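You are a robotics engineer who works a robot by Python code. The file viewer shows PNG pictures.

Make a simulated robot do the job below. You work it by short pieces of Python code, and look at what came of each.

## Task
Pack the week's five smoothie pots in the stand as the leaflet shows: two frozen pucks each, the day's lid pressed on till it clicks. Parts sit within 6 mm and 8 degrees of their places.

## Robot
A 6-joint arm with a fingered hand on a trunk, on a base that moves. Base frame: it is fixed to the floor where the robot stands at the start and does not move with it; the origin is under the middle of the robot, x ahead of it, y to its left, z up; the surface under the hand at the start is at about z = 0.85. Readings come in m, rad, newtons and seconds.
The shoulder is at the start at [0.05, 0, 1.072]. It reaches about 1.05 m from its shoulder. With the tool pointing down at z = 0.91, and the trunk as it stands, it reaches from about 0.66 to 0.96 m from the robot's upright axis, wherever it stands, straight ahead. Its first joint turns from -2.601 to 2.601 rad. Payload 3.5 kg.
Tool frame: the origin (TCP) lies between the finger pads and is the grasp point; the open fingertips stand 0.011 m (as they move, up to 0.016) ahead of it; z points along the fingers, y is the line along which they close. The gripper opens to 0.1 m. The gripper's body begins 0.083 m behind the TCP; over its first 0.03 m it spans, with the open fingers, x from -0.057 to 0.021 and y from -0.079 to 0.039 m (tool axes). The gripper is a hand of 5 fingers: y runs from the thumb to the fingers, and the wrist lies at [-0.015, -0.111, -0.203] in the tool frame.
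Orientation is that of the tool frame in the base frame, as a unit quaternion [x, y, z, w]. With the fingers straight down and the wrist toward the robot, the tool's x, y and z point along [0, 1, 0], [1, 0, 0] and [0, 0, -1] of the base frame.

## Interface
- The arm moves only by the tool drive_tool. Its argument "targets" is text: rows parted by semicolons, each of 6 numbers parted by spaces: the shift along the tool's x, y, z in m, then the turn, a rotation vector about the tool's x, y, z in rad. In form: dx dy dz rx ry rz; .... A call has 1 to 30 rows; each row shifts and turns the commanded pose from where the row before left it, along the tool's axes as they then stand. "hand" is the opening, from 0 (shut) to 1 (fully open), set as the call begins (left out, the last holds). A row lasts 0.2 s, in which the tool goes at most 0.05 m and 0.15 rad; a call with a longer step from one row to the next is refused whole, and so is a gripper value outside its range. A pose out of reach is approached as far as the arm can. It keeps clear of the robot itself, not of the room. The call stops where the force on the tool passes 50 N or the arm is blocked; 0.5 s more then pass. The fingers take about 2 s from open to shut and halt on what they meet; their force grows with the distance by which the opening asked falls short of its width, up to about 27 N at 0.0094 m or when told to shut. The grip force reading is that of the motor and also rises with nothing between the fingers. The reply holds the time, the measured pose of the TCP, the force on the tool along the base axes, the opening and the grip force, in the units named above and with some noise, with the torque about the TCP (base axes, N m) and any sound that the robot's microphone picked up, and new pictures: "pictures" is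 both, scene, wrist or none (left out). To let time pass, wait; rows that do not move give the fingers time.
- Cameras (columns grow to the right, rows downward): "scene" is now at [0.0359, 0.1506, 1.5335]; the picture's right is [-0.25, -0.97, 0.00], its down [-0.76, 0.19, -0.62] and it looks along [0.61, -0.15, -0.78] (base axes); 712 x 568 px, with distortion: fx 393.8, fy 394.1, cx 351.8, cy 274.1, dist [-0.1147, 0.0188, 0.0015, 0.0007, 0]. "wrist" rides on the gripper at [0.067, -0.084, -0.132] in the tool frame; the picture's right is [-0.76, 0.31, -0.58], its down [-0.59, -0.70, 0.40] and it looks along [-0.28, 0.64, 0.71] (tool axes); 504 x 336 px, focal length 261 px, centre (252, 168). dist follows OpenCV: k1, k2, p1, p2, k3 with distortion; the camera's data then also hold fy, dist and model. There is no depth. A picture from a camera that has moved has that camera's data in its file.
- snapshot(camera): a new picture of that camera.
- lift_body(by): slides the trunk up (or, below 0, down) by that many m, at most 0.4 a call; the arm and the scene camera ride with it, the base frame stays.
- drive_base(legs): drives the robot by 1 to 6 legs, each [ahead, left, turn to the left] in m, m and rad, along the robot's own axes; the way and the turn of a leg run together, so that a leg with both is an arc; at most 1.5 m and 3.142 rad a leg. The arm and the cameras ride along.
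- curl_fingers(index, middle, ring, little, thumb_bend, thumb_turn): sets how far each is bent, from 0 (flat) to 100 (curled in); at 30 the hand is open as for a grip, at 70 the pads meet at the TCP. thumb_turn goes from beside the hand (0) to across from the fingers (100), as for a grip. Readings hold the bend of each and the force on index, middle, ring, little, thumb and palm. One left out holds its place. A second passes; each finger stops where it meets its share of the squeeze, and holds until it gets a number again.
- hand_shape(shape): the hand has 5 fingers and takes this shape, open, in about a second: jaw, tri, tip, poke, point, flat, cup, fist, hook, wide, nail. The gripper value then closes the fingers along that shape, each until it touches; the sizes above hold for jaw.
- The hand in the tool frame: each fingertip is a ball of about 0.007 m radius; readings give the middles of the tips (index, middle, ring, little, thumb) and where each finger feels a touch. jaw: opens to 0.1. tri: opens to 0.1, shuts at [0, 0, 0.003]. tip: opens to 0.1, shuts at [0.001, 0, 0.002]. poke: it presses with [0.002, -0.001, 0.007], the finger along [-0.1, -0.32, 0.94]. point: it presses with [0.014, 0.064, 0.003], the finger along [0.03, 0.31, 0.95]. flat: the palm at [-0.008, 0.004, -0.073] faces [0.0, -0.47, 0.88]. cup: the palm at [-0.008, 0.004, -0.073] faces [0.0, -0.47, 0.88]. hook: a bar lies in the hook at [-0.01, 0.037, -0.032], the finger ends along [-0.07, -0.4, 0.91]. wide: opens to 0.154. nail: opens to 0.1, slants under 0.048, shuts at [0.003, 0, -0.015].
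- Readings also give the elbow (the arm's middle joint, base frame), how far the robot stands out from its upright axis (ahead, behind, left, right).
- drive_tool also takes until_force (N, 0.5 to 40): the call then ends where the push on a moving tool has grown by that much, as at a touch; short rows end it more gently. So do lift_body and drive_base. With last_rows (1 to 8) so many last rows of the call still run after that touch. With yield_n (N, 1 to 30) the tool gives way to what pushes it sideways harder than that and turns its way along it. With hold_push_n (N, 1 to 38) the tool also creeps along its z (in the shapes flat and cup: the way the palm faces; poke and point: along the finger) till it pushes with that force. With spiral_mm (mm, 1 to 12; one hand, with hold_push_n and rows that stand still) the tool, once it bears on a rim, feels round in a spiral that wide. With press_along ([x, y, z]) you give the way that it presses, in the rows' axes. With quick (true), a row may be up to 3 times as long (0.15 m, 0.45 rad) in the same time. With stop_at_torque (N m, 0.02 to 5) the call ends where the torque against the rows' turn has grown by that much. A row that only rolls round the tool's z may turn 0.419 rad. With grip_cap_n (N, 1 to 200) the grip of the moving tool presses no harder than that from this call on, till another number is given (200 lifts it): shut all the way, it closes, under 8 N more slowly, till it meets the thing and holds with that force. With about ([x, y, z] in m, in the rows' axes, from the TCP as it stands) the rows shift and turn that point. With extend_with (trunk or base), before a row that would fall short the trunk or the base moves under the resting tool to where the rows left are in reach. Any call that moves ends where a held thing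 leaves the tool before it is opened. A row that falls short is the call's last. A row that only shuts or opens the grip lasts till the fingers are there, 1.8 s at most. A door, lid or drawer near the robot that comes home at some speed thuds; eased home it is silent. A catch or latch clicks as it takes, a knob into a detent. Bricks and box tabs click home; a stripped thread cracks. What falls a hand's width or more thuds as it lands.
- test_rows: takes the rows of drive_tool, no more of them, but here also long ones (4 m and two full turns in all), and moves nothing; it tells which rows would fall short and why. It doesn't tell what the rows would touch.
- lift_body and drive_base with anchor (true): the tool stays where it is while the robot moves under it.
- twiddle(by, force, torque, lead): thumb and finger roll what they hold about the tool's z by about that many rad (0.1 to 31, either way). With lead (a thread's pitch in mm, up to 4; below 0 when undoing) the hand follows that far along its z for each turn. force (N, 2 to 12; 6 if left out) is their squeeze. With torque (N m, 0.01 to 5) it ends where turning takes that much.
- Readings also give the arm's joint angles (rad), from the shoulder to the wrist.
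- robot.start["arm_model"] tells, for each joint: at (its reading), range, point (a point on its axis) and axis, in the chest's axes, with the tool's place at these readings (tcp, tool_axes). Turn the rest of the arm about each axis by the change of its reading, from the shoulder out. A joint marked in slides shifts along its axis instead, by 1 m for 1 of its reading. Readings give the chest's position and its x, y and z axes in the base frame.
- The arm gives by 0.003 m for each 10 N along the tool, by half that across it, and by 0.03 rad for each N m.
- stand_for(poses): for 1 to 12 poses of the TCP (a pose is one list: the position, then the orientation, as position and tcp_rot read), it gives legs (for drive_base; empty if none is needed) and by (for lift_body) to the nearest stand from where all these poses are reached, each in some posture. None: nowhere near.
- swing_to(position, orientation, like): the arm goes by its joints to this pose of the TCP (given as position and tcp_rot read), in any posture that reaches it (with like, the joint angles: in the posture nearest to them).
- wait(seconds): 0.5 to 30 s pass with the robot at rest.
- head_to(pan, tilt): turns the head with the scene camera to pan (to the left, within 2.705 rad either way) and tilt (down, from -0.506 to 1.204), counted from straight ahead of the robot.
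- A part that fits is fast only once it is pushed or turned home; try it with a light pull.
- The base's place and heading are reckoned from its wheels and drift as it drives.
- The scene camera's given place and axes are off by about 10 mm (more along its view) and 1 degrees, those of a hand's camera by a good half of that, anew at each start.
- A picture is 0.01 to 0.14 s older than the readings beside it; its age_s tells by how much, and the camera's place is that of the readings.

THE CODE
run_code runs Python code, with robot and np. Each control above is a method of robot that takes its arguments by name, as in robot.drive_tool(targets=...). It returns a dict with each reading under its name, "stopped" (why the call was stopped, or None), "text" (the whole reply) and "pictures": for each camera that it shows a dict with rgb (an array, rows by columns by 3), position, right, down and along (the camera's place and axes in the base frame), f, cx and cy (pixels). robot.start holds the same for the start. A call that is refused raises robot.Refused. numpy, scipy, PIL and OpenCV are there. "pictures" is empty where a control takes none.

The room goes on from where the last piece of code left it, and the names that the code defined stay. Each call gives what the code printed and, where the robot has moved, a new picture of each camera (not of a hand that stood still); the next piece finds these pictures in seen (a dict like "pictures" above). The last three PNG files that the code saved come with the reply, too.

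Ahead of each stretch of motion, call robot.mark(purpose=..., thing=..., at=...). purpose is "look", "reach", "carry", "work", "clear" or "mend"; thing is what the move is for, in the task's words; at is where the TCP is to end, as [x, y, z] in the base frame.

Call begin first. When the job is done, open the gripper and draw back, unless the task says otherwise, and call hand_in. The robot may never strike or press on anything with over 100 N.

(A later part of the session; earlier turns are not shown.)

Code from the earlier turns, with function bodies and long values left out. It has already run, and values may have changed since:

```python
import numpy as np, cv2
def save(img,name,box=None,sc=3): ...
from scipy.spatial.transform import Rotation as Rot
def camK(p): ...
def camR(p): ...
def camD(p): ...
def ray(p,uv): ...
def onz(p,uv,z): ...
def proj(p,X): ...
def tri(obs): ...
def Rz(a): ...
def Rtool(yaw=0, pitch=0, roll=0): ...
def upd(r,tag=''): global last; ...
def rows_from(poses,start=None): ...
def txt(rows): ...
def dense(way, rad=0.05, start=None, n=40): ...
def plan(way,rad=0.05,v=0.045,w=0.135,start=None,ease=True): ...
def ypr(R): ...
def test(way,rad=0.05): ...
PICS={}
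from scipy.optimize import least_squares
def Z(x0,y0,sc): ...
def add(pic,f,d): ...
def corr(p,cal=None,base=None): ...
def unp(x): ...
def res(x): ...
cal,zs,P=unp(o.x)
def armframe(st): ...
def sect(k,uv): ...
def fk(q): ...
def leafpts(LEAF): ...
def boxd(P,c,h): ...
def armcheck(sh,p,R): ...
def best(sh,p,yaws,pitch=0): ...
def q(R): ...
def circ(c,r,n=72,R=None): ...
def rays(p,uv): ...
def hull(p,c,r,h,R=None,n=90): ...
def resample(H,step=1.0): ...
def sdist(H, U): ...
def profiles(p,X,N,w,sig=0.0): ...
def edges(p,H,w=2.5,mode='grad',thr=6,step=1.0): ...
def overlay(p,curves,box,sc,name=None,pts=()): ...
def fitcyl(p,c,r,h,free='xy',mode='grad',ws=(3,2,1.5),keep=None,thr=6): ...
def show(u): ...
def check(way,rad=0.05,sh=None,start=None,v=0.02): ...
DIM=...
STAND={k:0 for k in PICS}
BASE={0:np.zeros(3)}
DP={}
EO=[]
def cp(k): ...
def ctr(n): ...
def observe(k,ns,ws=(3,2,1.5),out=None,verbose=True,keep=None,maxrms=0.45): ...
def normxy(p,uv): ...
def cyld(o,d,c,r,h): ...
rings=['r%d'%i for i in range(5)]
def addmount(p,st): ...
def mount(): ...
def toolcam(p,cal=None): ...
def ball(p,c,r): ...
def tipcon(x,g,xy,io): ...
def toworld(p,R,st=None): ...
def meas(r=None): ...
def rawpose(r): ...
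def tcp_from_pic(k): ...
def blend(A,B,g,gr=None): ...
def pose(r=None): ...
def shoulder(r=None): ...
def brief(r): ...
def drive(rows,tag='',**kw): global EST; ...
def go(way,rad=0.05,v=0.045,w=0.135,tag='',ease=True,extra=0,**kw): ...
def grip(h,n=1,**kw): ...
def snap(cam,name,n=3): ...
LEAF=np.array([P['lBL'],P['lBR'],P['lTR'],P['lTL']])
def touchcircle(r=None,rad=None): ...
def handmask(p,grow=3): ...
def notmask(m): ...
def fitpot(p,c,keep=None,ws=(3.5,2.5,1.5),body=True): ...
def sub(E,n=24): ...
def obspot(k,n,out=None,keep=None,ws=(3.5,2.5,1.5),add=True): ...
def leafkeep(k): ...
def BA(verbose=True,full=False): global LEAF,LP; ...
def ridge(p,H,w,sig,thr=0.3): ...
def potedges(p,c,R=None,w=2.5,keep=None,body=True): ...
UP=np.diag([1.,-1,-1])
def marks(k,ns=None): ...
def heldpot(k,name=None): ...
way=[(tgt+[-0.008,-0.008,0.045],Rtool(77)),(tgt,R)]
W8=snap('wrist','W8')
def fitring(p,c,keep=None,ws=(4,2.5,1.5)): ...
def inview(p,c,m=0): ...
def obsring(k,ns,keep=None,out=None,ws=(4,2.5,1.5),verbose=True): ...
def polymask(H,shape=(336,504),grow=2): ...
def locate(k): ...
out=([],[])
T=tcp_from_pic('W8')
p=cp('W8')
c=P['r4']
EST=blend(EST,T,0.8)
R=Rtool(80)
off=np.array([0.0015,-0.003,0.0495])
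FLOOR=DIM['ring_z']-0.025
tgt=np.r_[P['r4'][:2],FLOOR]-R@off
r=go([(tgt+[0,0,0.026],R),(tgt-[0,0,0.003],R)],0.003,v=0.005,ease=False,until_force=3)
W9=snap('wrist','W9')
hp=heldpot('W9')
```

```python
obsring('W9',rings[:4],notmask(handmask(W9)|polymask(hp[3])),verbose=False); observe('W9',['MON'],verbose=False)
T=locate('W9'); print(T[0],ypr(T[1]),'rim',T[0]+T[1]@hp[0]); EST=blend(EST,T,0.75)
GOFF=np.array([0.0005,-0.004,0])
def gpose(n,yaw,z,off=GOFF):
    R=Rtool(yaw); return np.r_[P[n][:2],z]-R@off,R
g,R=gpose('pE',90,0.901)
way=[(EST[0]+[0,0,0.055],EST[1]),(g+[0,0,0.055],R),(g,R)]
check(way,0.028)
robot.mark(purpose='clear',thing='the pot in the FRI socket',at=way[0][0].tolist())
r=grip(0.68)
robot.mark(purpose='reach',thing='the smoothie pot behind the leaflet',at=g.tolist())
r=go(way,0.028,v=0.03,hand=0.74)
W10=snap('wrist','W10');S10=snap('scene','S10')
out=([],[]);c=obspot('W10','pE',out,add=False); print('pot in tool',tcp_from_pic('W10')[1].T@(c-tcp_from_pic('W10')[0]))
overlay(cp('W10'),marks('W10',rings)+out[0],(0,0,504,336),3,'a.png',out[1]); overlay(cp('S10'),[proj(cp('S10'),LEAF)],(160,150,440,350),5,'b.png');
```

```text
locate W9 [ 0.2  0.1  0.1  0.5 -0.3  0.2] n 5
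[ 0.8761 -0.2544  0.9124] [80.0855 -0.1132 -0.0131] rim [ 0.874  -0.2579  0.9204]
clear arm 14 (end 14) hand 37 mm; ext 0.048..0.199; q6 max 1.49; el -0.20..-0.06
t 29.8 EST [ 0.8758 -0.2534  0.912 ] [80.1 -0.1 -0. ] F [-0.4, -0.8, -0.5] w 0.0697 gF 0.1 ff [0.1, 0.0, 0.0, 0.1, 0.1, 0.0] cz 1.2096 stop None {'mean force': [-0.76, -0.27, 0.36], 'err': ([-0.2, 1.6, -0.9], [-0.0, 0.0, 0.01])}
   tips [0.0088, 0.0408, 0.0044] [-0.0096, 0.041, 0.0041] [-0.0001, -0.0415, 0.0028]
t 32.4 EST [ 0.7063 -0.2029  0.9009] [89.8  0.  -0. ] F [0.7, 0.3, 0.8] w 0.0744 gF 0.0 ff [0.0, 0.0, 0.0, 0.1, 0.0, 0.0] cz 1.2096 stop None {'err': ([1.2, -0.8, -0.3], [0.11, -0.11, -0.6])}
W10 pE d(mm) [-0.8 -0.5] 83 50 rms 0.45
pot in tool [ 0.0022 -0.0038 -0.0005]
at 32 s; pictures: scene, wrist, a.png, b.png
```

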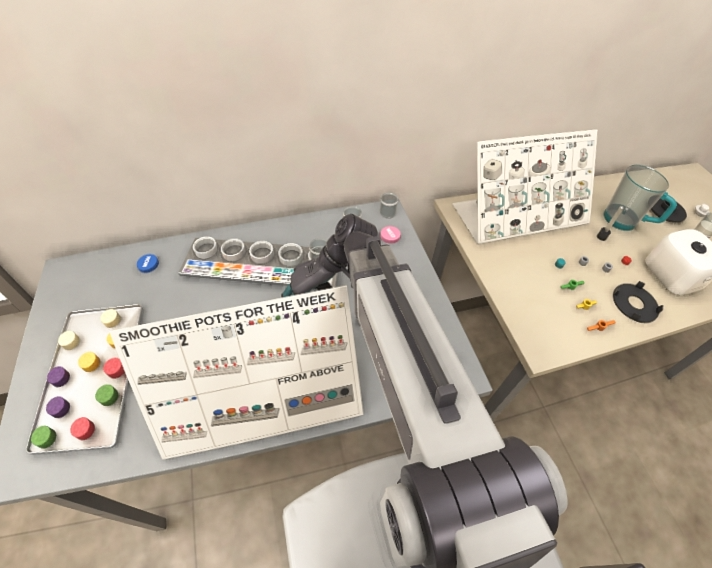

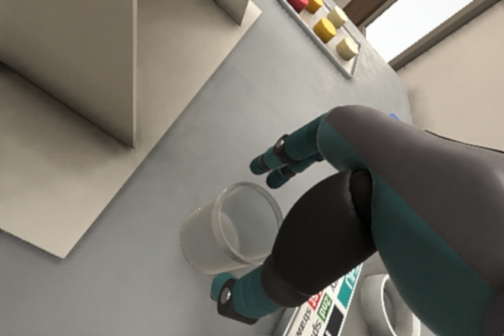

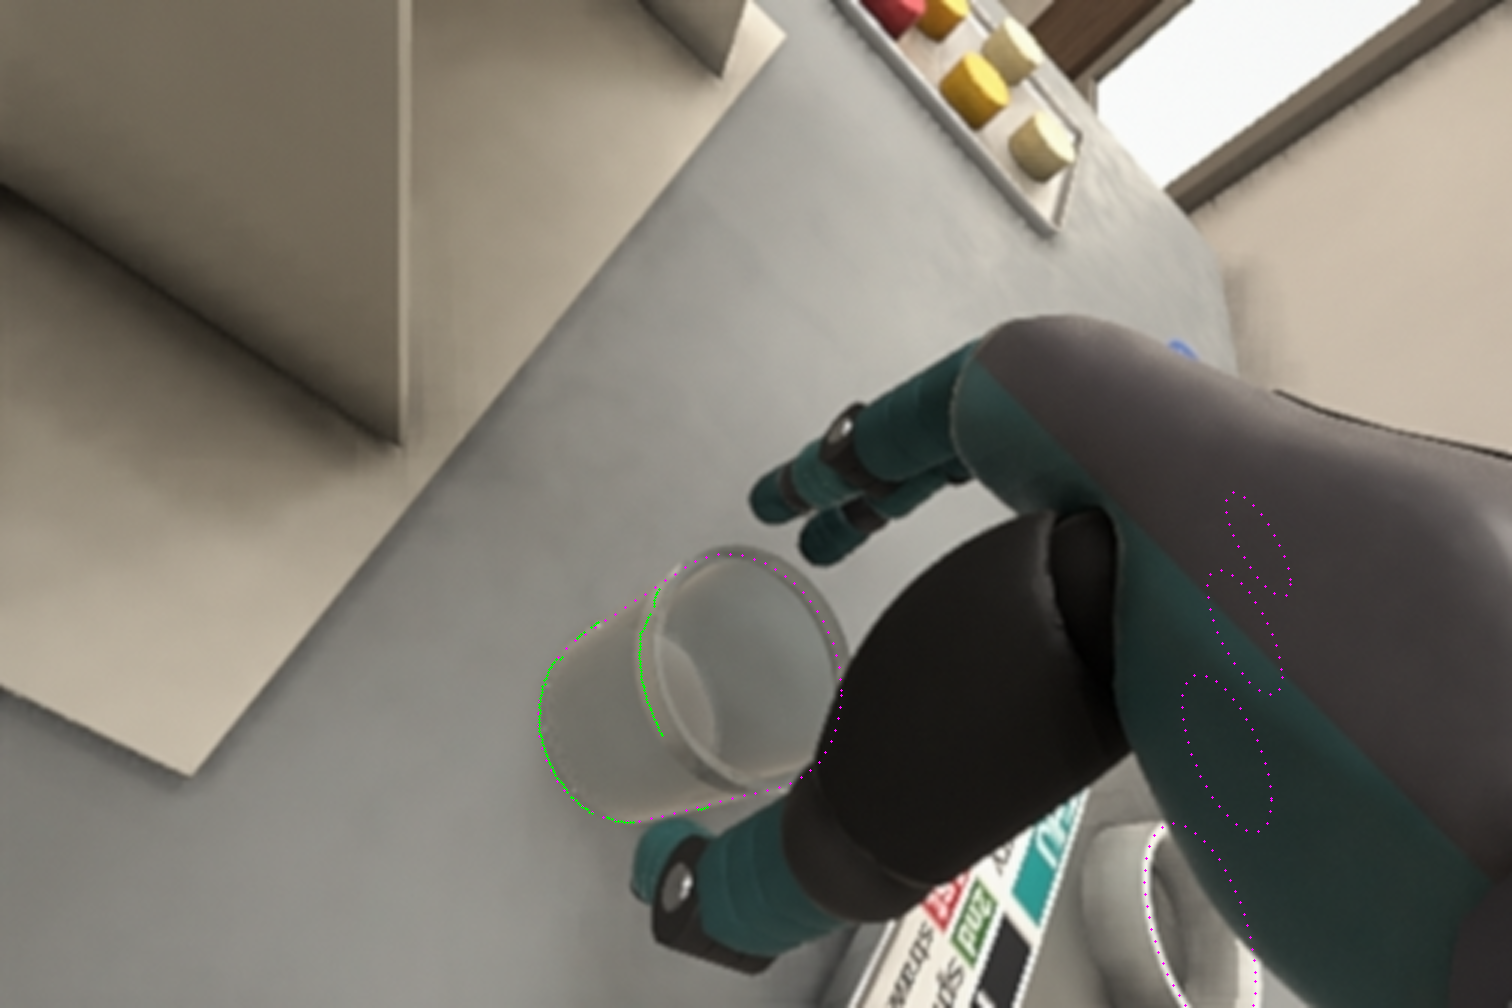

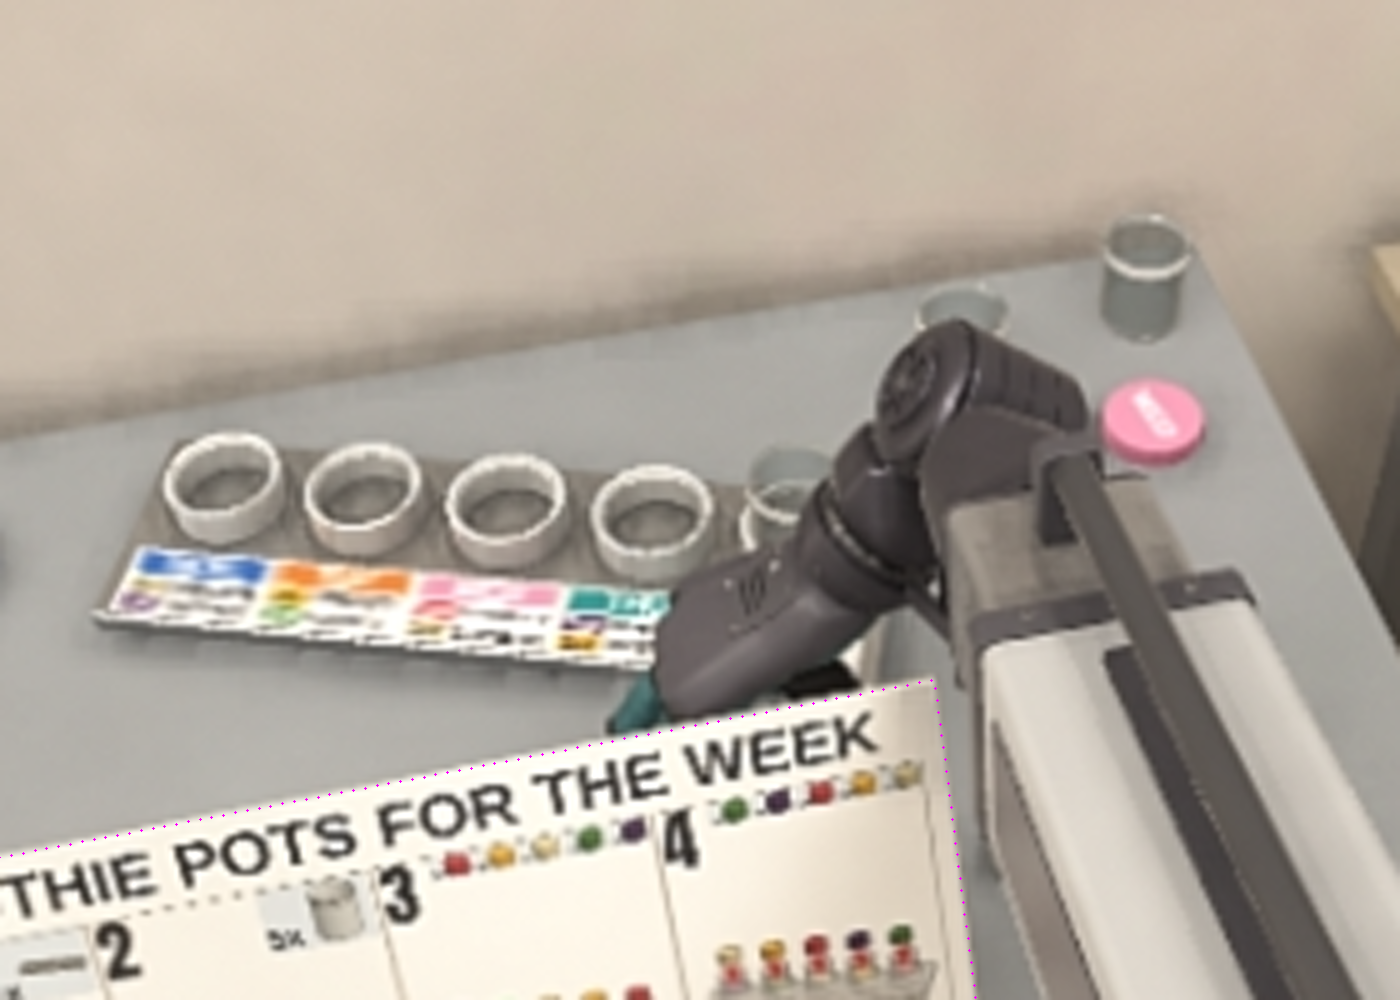

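```python
sh=shoulder()
for i in range(4):
    print(i,[(y,round(armcheck(sh,np.r_[P['r%d'%i][:2],0.914],Rtool(y))[0]*1e3),round(armcheck(sh,np.r_[P['r%d'%i][:2],0.914],Rtool(y))[2],3)) for y in range(50,140,10)])
robot.mark(purpose='reach',thing='the smoothie pot behind the leaflet',at=g.tolist())
r=grip(0,3,grip_cap_n=10)
def potover(rn,yaw,bot):
    R=Rtool(yaw); return np.r_[P[rn][:2],DIM['ring_z']+0.009]-R@bot,R
tgt,R=potover('r3',110,np.array([0.001,-0.003,0.0535]))
way=[(EST[0]+[0.003,0,0.075],Rtool(93)),(tgt+[-0.012,-0.002,0.032],R),(tgt,R)]
check(way+[(tgt-[0,0,0.034],R)],0.03)
robot.mark(purpose='carry',thing='smoothie pot to the THU socket',at=(tgt-[0,0,0.034]).tolist())
r=go(way,0.03,v=0.035)
W11=snap('wrist','W11');S11=snap('scene','S11')
hp=heldpot('W11')
overlay(cp('W11'),marks('W11',rings)+[hp[3]],(100,100,340,336),5,'a.png');
```

```text
0 [(50, 8, np.float64(0.3)), (60, 9, np.float64(0.313)), (70, 11, np.float64(0.329)), (80, 12, np.float64(0.346)), (90, 13, np.float64(0.365)), (100, 14, np.float64(0.384)), (110, 15, np.float64(0.404)), (120, 16, np.float64(0.423)), (130, 17, np.float64(0.44))]
1 [(50, 6, np.float64(0.25)), (60, 8, np.float64(0.265)), (70, 9, np.float64(0.281)), (80, 10, np.float64(0.299)), (90, 12, np.float64(0.318)), (100, 13, np.float64(0.338)), (110, 14, np.float64(0.357)), (120, 15, np.float64(0.375)), (130, 15, np.float64(0.392))]
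2 [(50, 5, np.float64(0.207)), (60, 6, np.float64(0.222)), (70, 8, np.float64(0.24)), (80, 9, np.float64(0.258)), (90, 10, np.float64(0.278)), (100, 12, np.float64(0.297)), (110, 13, np.float64(0.316)), (120, 14, np.float64(0.334)), (130, 14, np.float64(0.35))]
3 [(50, 3, np.float64(0.171)), (60, 4, np.float64(0.188)), (70, 6, np.float64(0.206)), (80, 8, np.float64(0.225)), (90, 9, np.float64(0.244)), (100, 10, np.float64(0.263)), (110, 11, np.float64(0.282)), (120, 12, np.float64(0.298)), (130, 13, np.float64(0.314))]
t 34.7 EST [ 0.7068 -0.2031  0.9012] [89.7  0.  -0.1] F [-0.5, -0.2, -0.6] w 0.0444 gF 10.4 ff [1.8, 0.6, 0.0, 0.0, 2.5, 0.1] cz 1.2096 stop None {'mean force': [-0.16, 0.22, 0.18], 'touch': [[0.0073, 0.0215, 0.0038], [-0.0073, 0.0201, 0.0039], None, None, [0.0, -0.0292, 0.0038]], 'err': ([1.8, -0.4, 1.0], [-0.05, -0.18, -0.13])}
   tips [0.009, 0.0268, 0.0043] [-0.009, 0.0261, 0.0041] [-0.0007, -0.0356, 0.003]
clear arm 11 (end 11) hand 39 mm; ext 0.052..0.282; q6 max 1.71; el -0.16..-0.04
t 37.1 EST [ 0.9014 -0.1762  0.946 ] [110.    0.1   0. ] F [-0.1, -0.3, -0.5] w 0.0409 gF 10.2 ff [5.9, 5.0, 0.1, 0.0, 10.9, 0.1] cz 1.2096 stop None {'touch': [[0.0082, 0.0217, 0.0031], [-0.0076, 0.021, 0.004], None, None, [0.0005, -0.0293, 0.0032]], 'err': ([-0.2, 0.4, -1.7], [0.32, 0.17, 0.0])}
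held pot: rim [ 1.3 -1.4 -8.8] bottom [ 5.3 -6.5 46. ] tilt deg [5.3 4.1] tips [ 0.6 -2.6] 106 25 rms 0.47
at 37 s; pictures: scene, wrist, a.png
```

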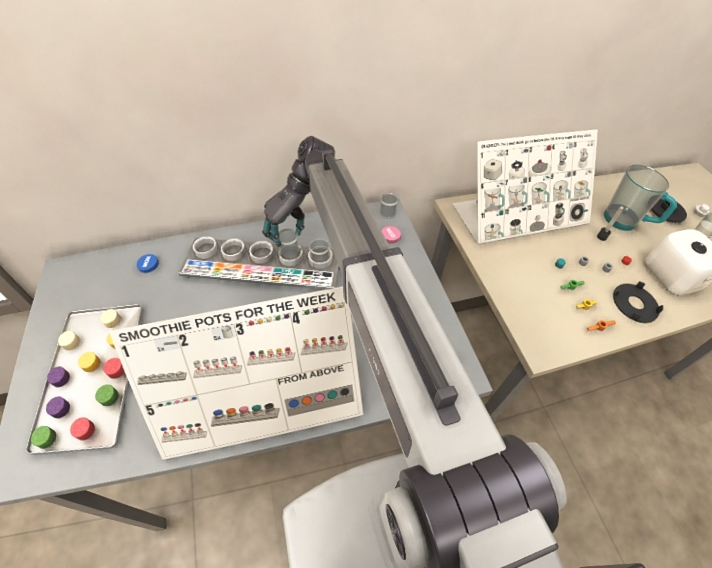

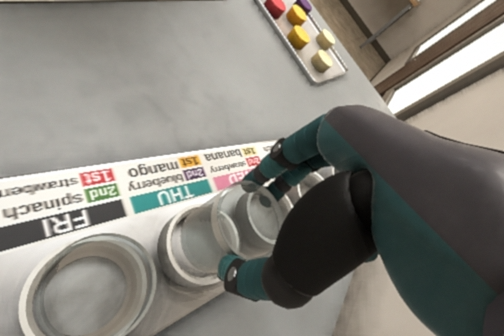

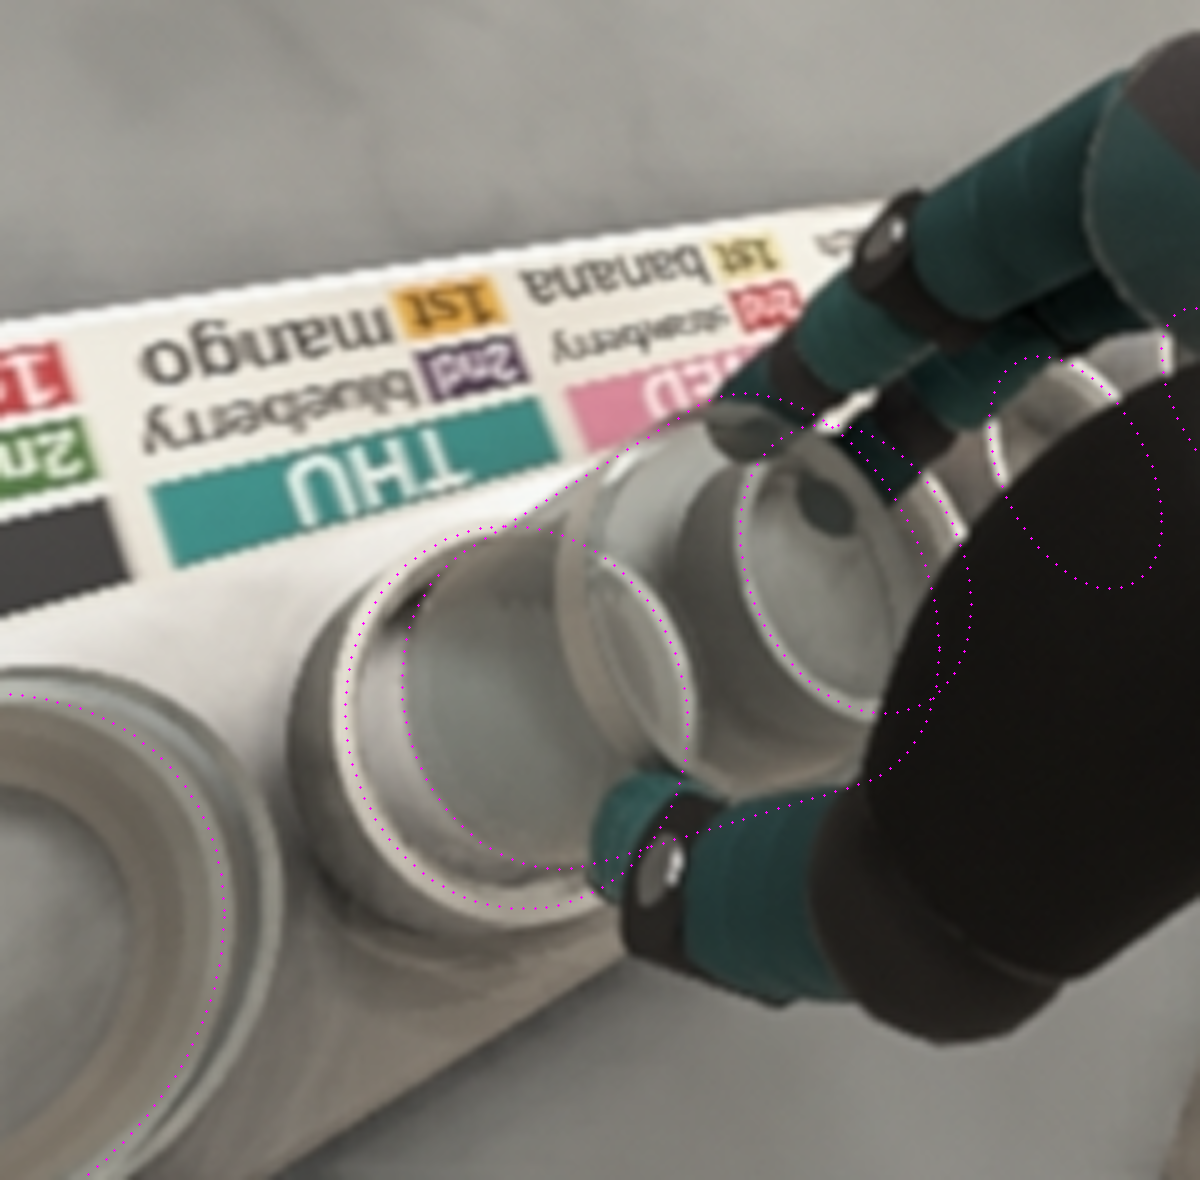

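```python
def heldpot(k,z0,name=None):
    p=toolcam(PICS[k]); st=PICS[k]['state']; ft=np.array(st['fingertips']); keep=notmask(handmask(p))
    tc=np.array([(ft[0,0]+ft[1,0])/4+ft[4,0]/2+0.0005,((ft[0,1]+ft[1,1])/2+ft[4,1])/2+0.0008])
    x=np.r_[tc[:2],z0,0,0]; RR=lambda x:Rot.from_rotvec([x[3],x[4],0]).as_matrix()@UP
    for w in(3,2.5,2):
        E,F=potedges(p,x[:3],RR(x),w,keep)
        def f(x):
            R=RR(x); ct=x[:3]+R[:,2]*(0.004-x[2])/R[2,2]; rob=lambda r:r/np.sqrt(1+r*r)
            return np.r_[rob(sdist(hull(p,x[:3],DIM['pot_r'],DIM['pot_h'],R),E))*.4,rob(sdist(hull(p,x[:3]-R[:,2]*.0025,DIM['band_r'],0,R),F))*.4,(ct[:2]-tc[:2])/[.001,.0005],(x[2]-z0)/.0006,x[3:]/.03]
        o=least_squares(f,x,x_scale=[.001]*3+[.02]*2); x=o.x
    R=RR(x); bot=x[:3]-R[:,2]*DIM['pot_h']
    print('held pot: rim',np.round(x[:3]*1e3,1),'bottom',np.round(bot*1e3,1),'tilt deg',np.round(np.degrees(x[3:]),1),'tips',np.round(tc*1e3,1),len(E),len(F))
    if name: overlay(p,[hull(p,x[:3],DIM['pot_r'],DIM['pot_h'],R),hull(p,x[:3],DIM['band_r'],0,R)],(150,150,310,310),7,name,[E,F])
    return x[:3],R,bot,hull(p,x[:3],DIM['pot_r'],DIM['pot_h'],R)
hp=heldpot('W11',-0.0015,'a.png')
save(W11['rgb'],'b.png',(150,150,310,310),7)
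obsring('W11',rings[:4],notmask(handmask(W11)|polymask(hp[3])));observe('W11',['cream1','cream2','yel1','yel2'])
T=locate('W11'); print(T[0],ypr(T[1])); print('bottom-ring',(T[0]+T[1]@hp[2]-P['r3'])*1e3,'rim-ring',(T[0]+T[1]@hp[0]-P['r3'])*1e3)
p=cp('W11'); overlay(p,[hull(p,np.r_[P['r4'][:2],0.915],0.0265,0),hull(p,np.r_[P['r4'][:2],0.915],0.0238,0)],(0,210,180,336),7,'c.png');
```

```text
held pot: rim [ 2.7 -3.1 -1.3] bottom [ 2.3 -2.5 53.9] tilt deg [-0.6 -0.3] tips [ 1.2 -2.9] 87 48
W11 r0 d(mm) [0. 0.] 0 rms 9.00 SKIP
W11 r1 d(mm) [0. 0.] 11 rms 9.00 SKIP
W11 r2 d(mm) [0. 0.] 8 rms 9.00 SKIP
W11 r3 d(mm) [ 0.1 -0.8] 123 rms 0.26 
W11 cream1 d(mm) -0.5 4.4 n 62 rms 0.51 SKIP
W11 cream2 d(mm) -0.7 7.5 n 42 rms 0.22 
W11 yel1 d(mm) 1.3 4.0 n 66 rms 0.34 
W11 yel2 d(mm) -2.0 10.2 n 42 rms 0.16 
locate W11 [-0.   1.5 -0.8 -2.4 -0.8  2.3] n 4
[ 0.9025 -0.1744  0.9453] [110.0423   0.1541   0.1013]
bottom-ring [-0.4585  1.9388  7.3339] rim-ring [-0.4211  1.1876 62.492 ]
at 37 s; pictures: a.png, b.png, c.png
```

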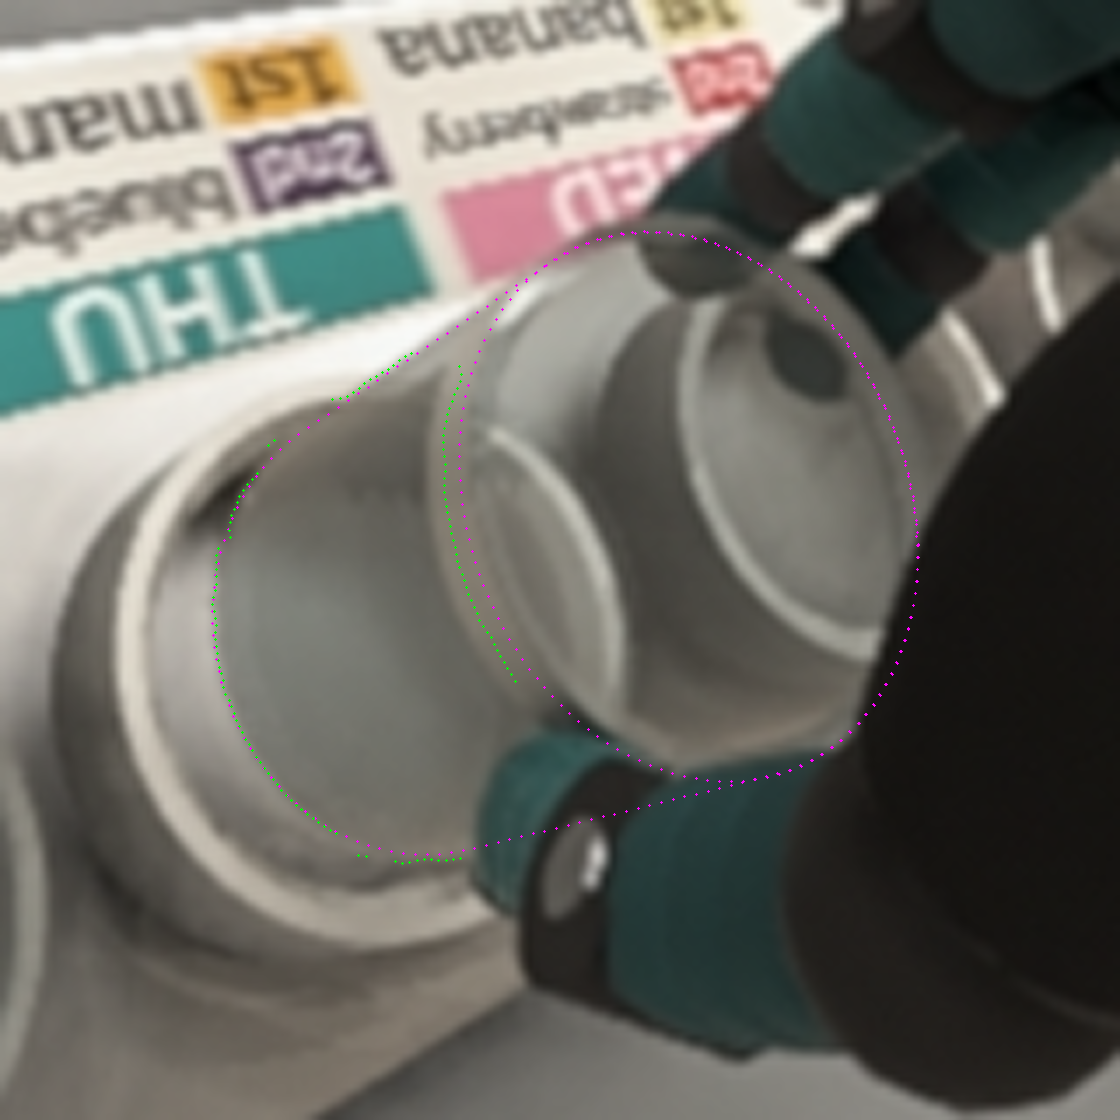

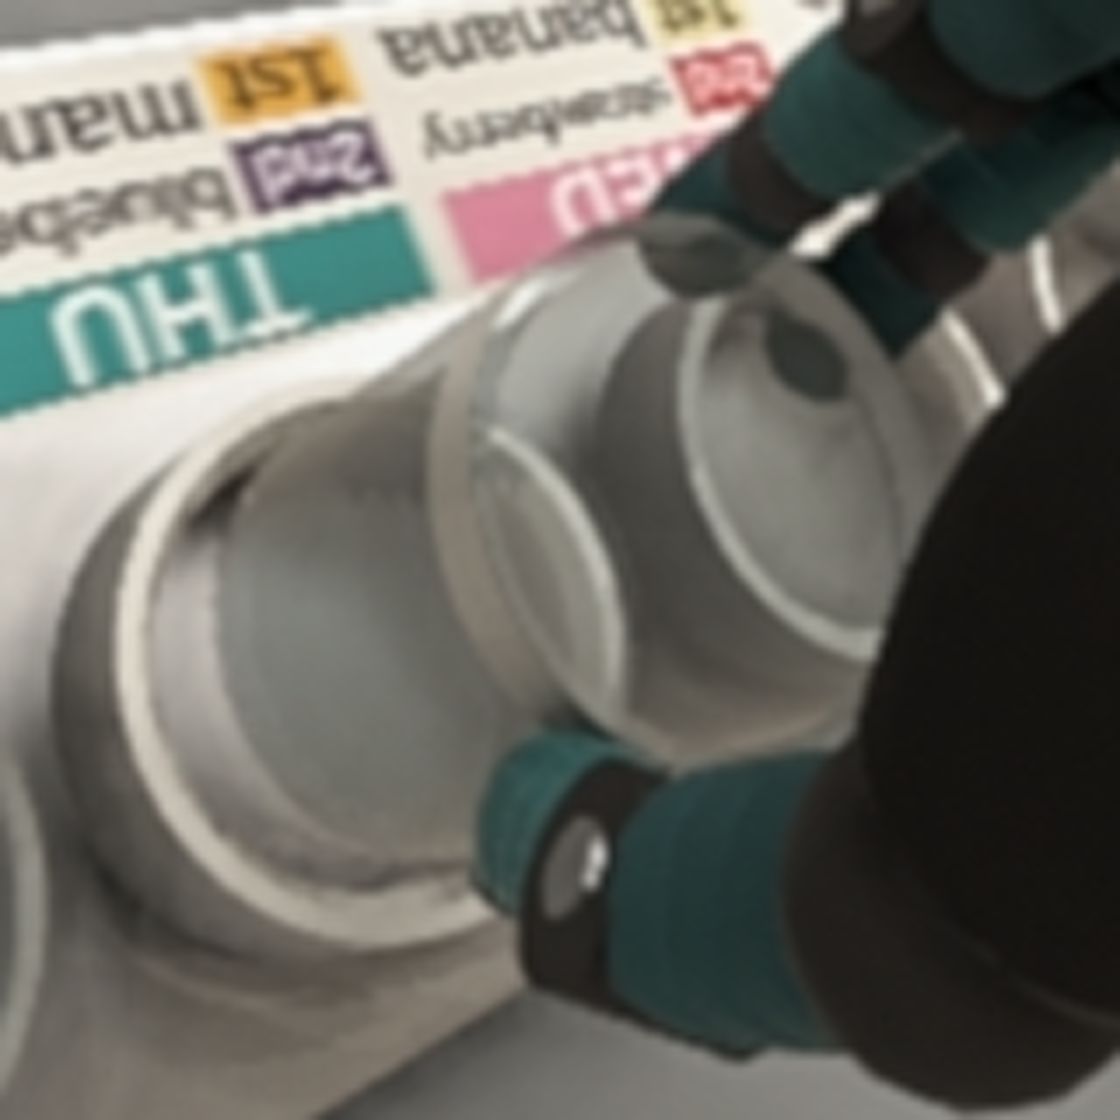

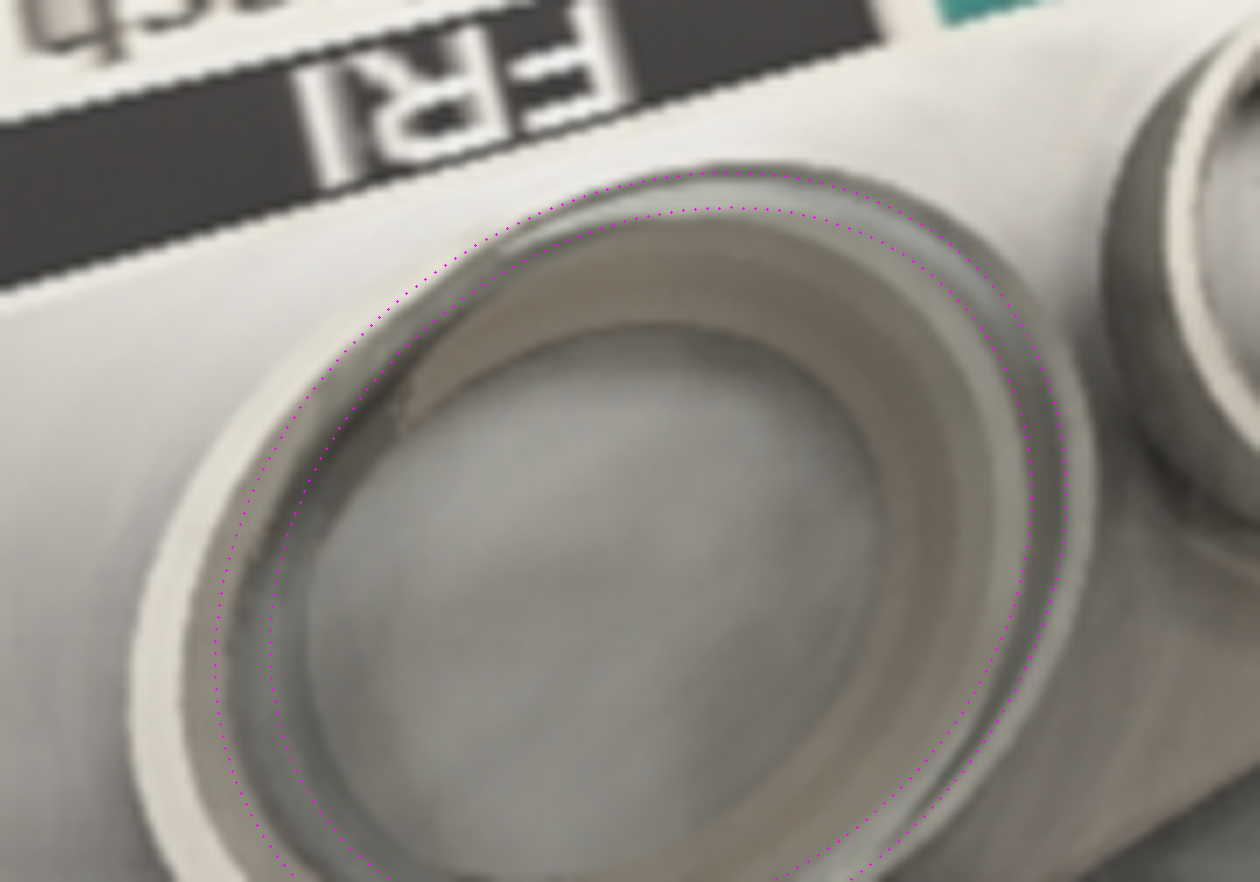

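```python
EO[:]=[e for e in EO if not(e[0]=='W11' and e[2]=='puck')]
T=locate('W11'); print(T[0],ypr(T[1])); print('bottom-ring',(T[0]+T[1]@hp[2]-P['r3'])*1e3,'rim-ring',(T[0]+T[1]@hp[0]-P['r3'])*1e3)
def seatpot(rn,yaw,T,hp,zmin=-0.002):
    global EST
    EST=blend(EST,T,0.85); R=Rtool(yaw); off=np.r_[(hp[2][:2]+hp[0][:2])/2,hp[2][2]]
    tgt=np.r_[P[rn][:2],FLOOR]-R@off; print('target',tgt)
    way=[(tgt+[0,0,0.027],R),(tgt+[0,0,zmin],R)]; check(way,0.003)
    return go(way,0.003,v=0.005,ease=False,until_force=3)
r=seatpot('r3',110,T,hp,-0.001)
W12=snap('wrist','W12');S12=snap('scene','S12')
overlay(cp('S12'),[proj(cp('S12'),LEAF)],(160,150,440,350),5,'b.png');
save(S11['rgb'],'a.png',(260,215,350,285),14)
```

```text
locate W11 [-0.1  1.  -0.6  0.2  0.1  0.1] n 1
[ 0.9026 -0.1747  0.9458] [109.9143   0.3099   0.0946]
bottom-ring [-0.432   1.8096  7.7856] rim-ring [-0.3512  0.9151 62.9416]
target [ 0.9029 -0.1759  0.913 ]
clear arm 10 (end 10) hand 256 mm; ext 0.281..0.283; q6 max 1.66; el -0.12..-0.10
t 39.2 EST [ 0.9028 -0.1773  0.9158] [110.  -0.   0.] F [-0.4, 1.3, 2.4] w 0.042 gF 9.6 ff [6.8, 5.2, 0.0, 0.0, 11.4, 0.0] cz 1.2101 stop stopped in row 7: the force on the tool changed by as much as was asked; the commanded pose now lies on the row's line, as far along as the tool got {'touch': [[0.0074, 0.0212, 0.0032], [-0.0076, 0.0212, 0.004], None, None, [0.0001, -0.0287, 0.003]], 'stopped in row 7': "the force on the tool changed by as much as was asked; the commanded pose now lies on the row's line, as far along as the tool got", 'err': ([-0.1, -1.3, 3.8], [-0.0, -0.0, 0.0])}
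at 39 s; pictures: scene, wrist, b.png, a.png
```

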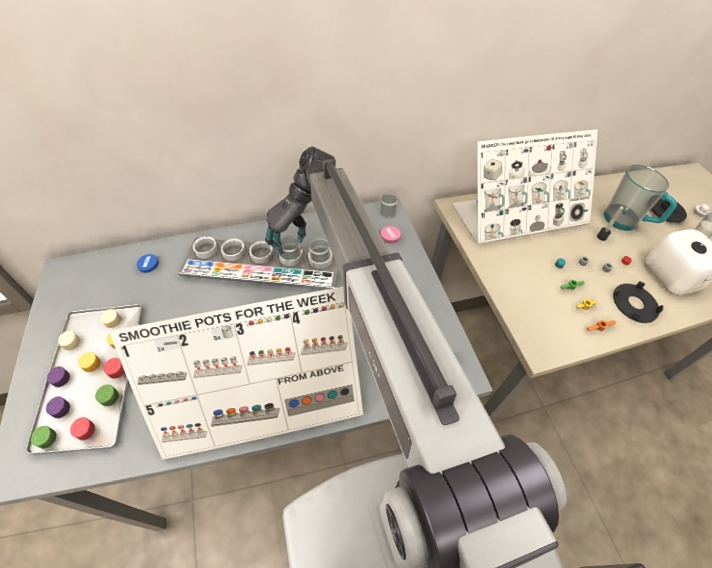

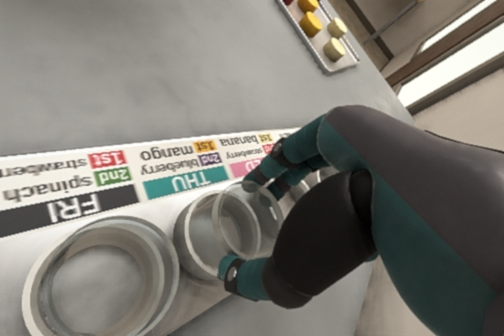

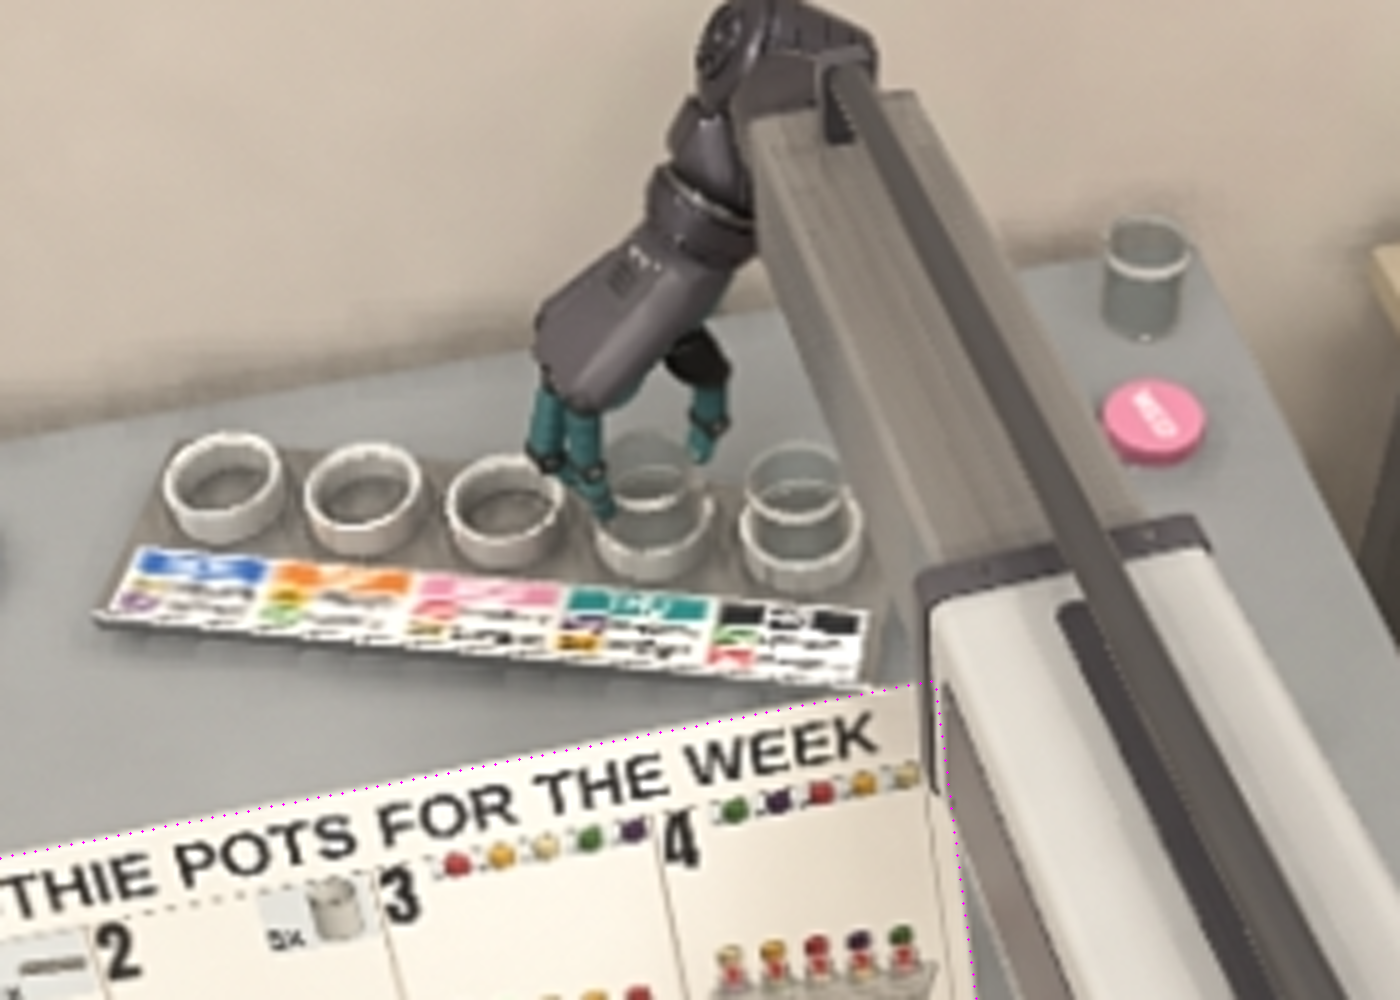

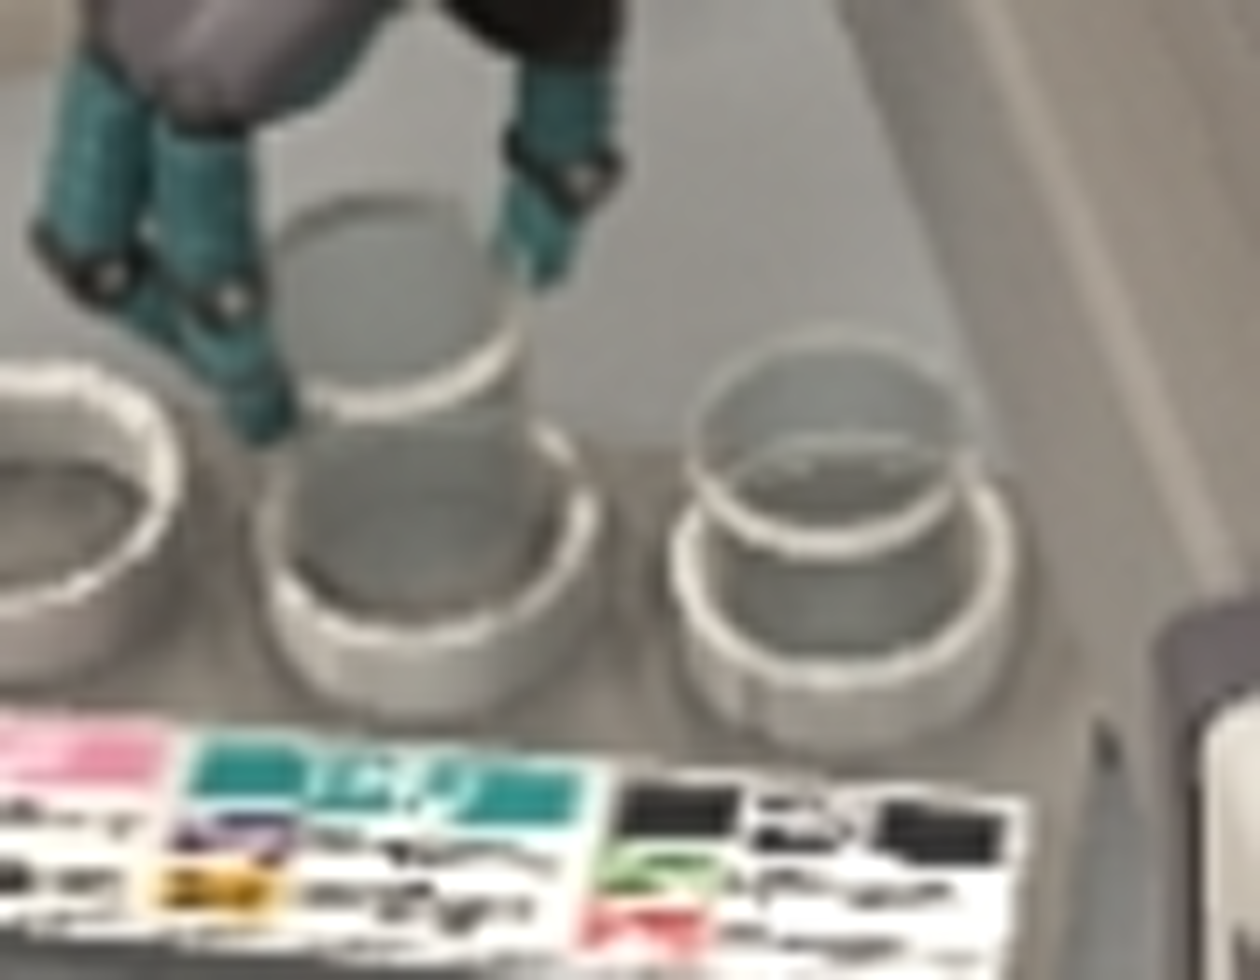

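```python
FLOOR=0.8615
NP=[13]
def W(n=3):
    k='W%d'%NP[0]; NP[0]+=1; snap('wrist',k,n); return k
def S(n=3):
    k='S%d'%NP[0]; NP[0]+=1; snap('scene',k,n); return k
def reachpot(n,yaw,prev):
    g,R=gpose(n,yaw,0.901)
    way=[(np.r_[EST[0][:2],0.968],EST[1]),(np.r_[g[:2],0.968],R),(g,R)]
    check(way,0.03)
    robot.mark(purpose='clear',thing='the pot in the %s socket'%prev,at=way[0][0].tolist())
    grip(0.68)
    robot.mark(purpose='reach',thing='the next smoothie pot',at=g.tolist())
    r=go(way,0.03,v=0.04,hand=0.76)
    k=W(); out=([],[]);c=obspot(k,n,out,add=False); T=tcp_from_pic(k); t=T[1].T@(c-T[0]); print('pot in tool',t)
    overlay(cp(k),out[0],(100,100,340,336),4,'a.png',out[1]); return t,r
def carrypot(rn,yaw,day):
    grip(0,3,grip_cap_n=10)
    tgt,R=potover(rn,yaw,np.array([0.0015,-0.003,0.055])); p0=EST[0]
    way=[(np.r_[p0[:2],1.0],EST[1]),(np.r_[tgt[:2],1.0],R),(tgt,R)]
    check(way+[(tgt-[0,0,0.032],R)],0.028)
    robot.mark(purpose='carry',thing='smoothie pot to the %s socket'%day,at=(tgt-[0,0,0.032]).tolist())
    r=go(way,0.028,v=0.04)
    k=W(); hp=heldpot(k,-0.0015)
    obsring(k,[n for n in rings if n<=rn],notmask(handmask(PICS[k])|polymask(hp[3])))
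    T=locate(k); print('bottom-ring',(T[0]+T[1]@hp[2]-P[rn])*1e3,'rim-ring',(T[0]+T[1]@hp[0]-P[rn])*1e3)
    overlay(cp(k),marks(k,[rn])+[hp[3]],(130,130,330,320),5,'b.png'); return T,hp
t,r=reachpot('pD',100,'THU')
if np.linalg.norm(t[:2]-GOFF[:2])<0.0035 and not r['stopped']: T,hp=carrypot('r2',110,'WED')
```

```text
clear arm 22 (end 93) hand 242 mm; ext 0.232..0.281; q6 max 1.76; el -0.15..-0.05
t 40.8 EST [ 0.9028 -0.1773  0.9156] [110.  -0.   0.] F [-0.3, 0.2, -1.0] w 0.0696 gF 0.1 ff [0.1, 0.0, 0.1, 0.1, 0.0, 0.1] cz 1.2101 stop None {'mean force': [0.29, 0.06, 0.52], 'err': ([-0.0, -0.2, -0.5], [-0.11, -0.02, 0.0])}
   tips [0.0077, 0.0406, 0.0048] [-0.0084, 0.0409, 0.0034] [-0.0006, -0.0425, 0.0034]
t 43.1 EST [ 0.855  -0.3739  0.9008] [100.1  -0.    0. ] F [-0.3, -0.5, -0.1] w 0.0756 gF 0.1 ff [0.1, 0.1, 0.0, 0.1, 0.0, 0.0] cz 1.2109 stop None {'err': ([-1.0, 1.8, -0.7], [-0.11, -0.01, 0.18])}
W13 pD d(mm) [-1.7  0.6] 81 60 rms 0.25
pot in tool [ 0.0024 -0.0057 -0.0013]
t 45.8 EST [ 0.8548 -0.3735  0.9007] [100.1  -0.    0. ] F [1.2, 0.3, 0.4] w 0.0482 gF 10.2 ff [0.5, 6.9, 0.0, 0.0, 7.5, 0.0] cz 1.2109 stop None {'mean force': [-0.09, 0.02, 0.05], 'touch': [[0.008, 0.025, 0.0037], [-0.0065, 0.0232, 0.0045], None, None, [0.0018, -0.0255, 0.0028]], 'err': ([-0.7, 1.4, -0.3], [0.05, 0.0, 0.11])}
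   tips [0.0075, 0.0314, 0.0038] [-0.0092, 0.0275, 0.0036] [0.0004, -0.0308, 0.0025]
clear arm 14 (end 14) hand 241 mm; ext 0.230..0.316; q6 max 1.79; el -0.12..-0.01
t 48.7 EST [ 0.9282 -0.1023  0.9517] [110.1   0.    0.1] F [0.1, -0.8, -0.2] w 0.047 gF 9.8 ff [0.3, 7.6, 0.0, 0.1, 7.9, 0.0] cz 1.2099 stop None {'touch': [None, [-0.0064, 0.023, 0.0041], None, None, [0.0017, -0.0263, 0.0026]], 'err': ([-0.9, -3.6, 3.7], [-0.02, 0.11, 0.14])}
held pot: rim [ 0.6 -0.2 -1.4] bottom [ 1.2 -1.4 53.8] tilt deg [1.2 0.6] tips [ 0.3 -0.2] 86 0
W14 r0 d(mm) [-0.5 -0.3] 15 rms 0.03 SKIP
W14 r1 d(mm) [0. 0.] 9 rms 9.00 SKIP
W14 r2 d(mm) [-0.4 -1.1] 121 rms 0.16 
locate W14 [ 0.4  1.1 -0.2  0.2 -0.1 -0. ] n 1
bottom-ring [-0.1149 -0.7656 13.5461] rim-ring [ 0.13    0.5253 68.6937]
at 49 s; pictures: scene, wrist, a.png, b.png
```

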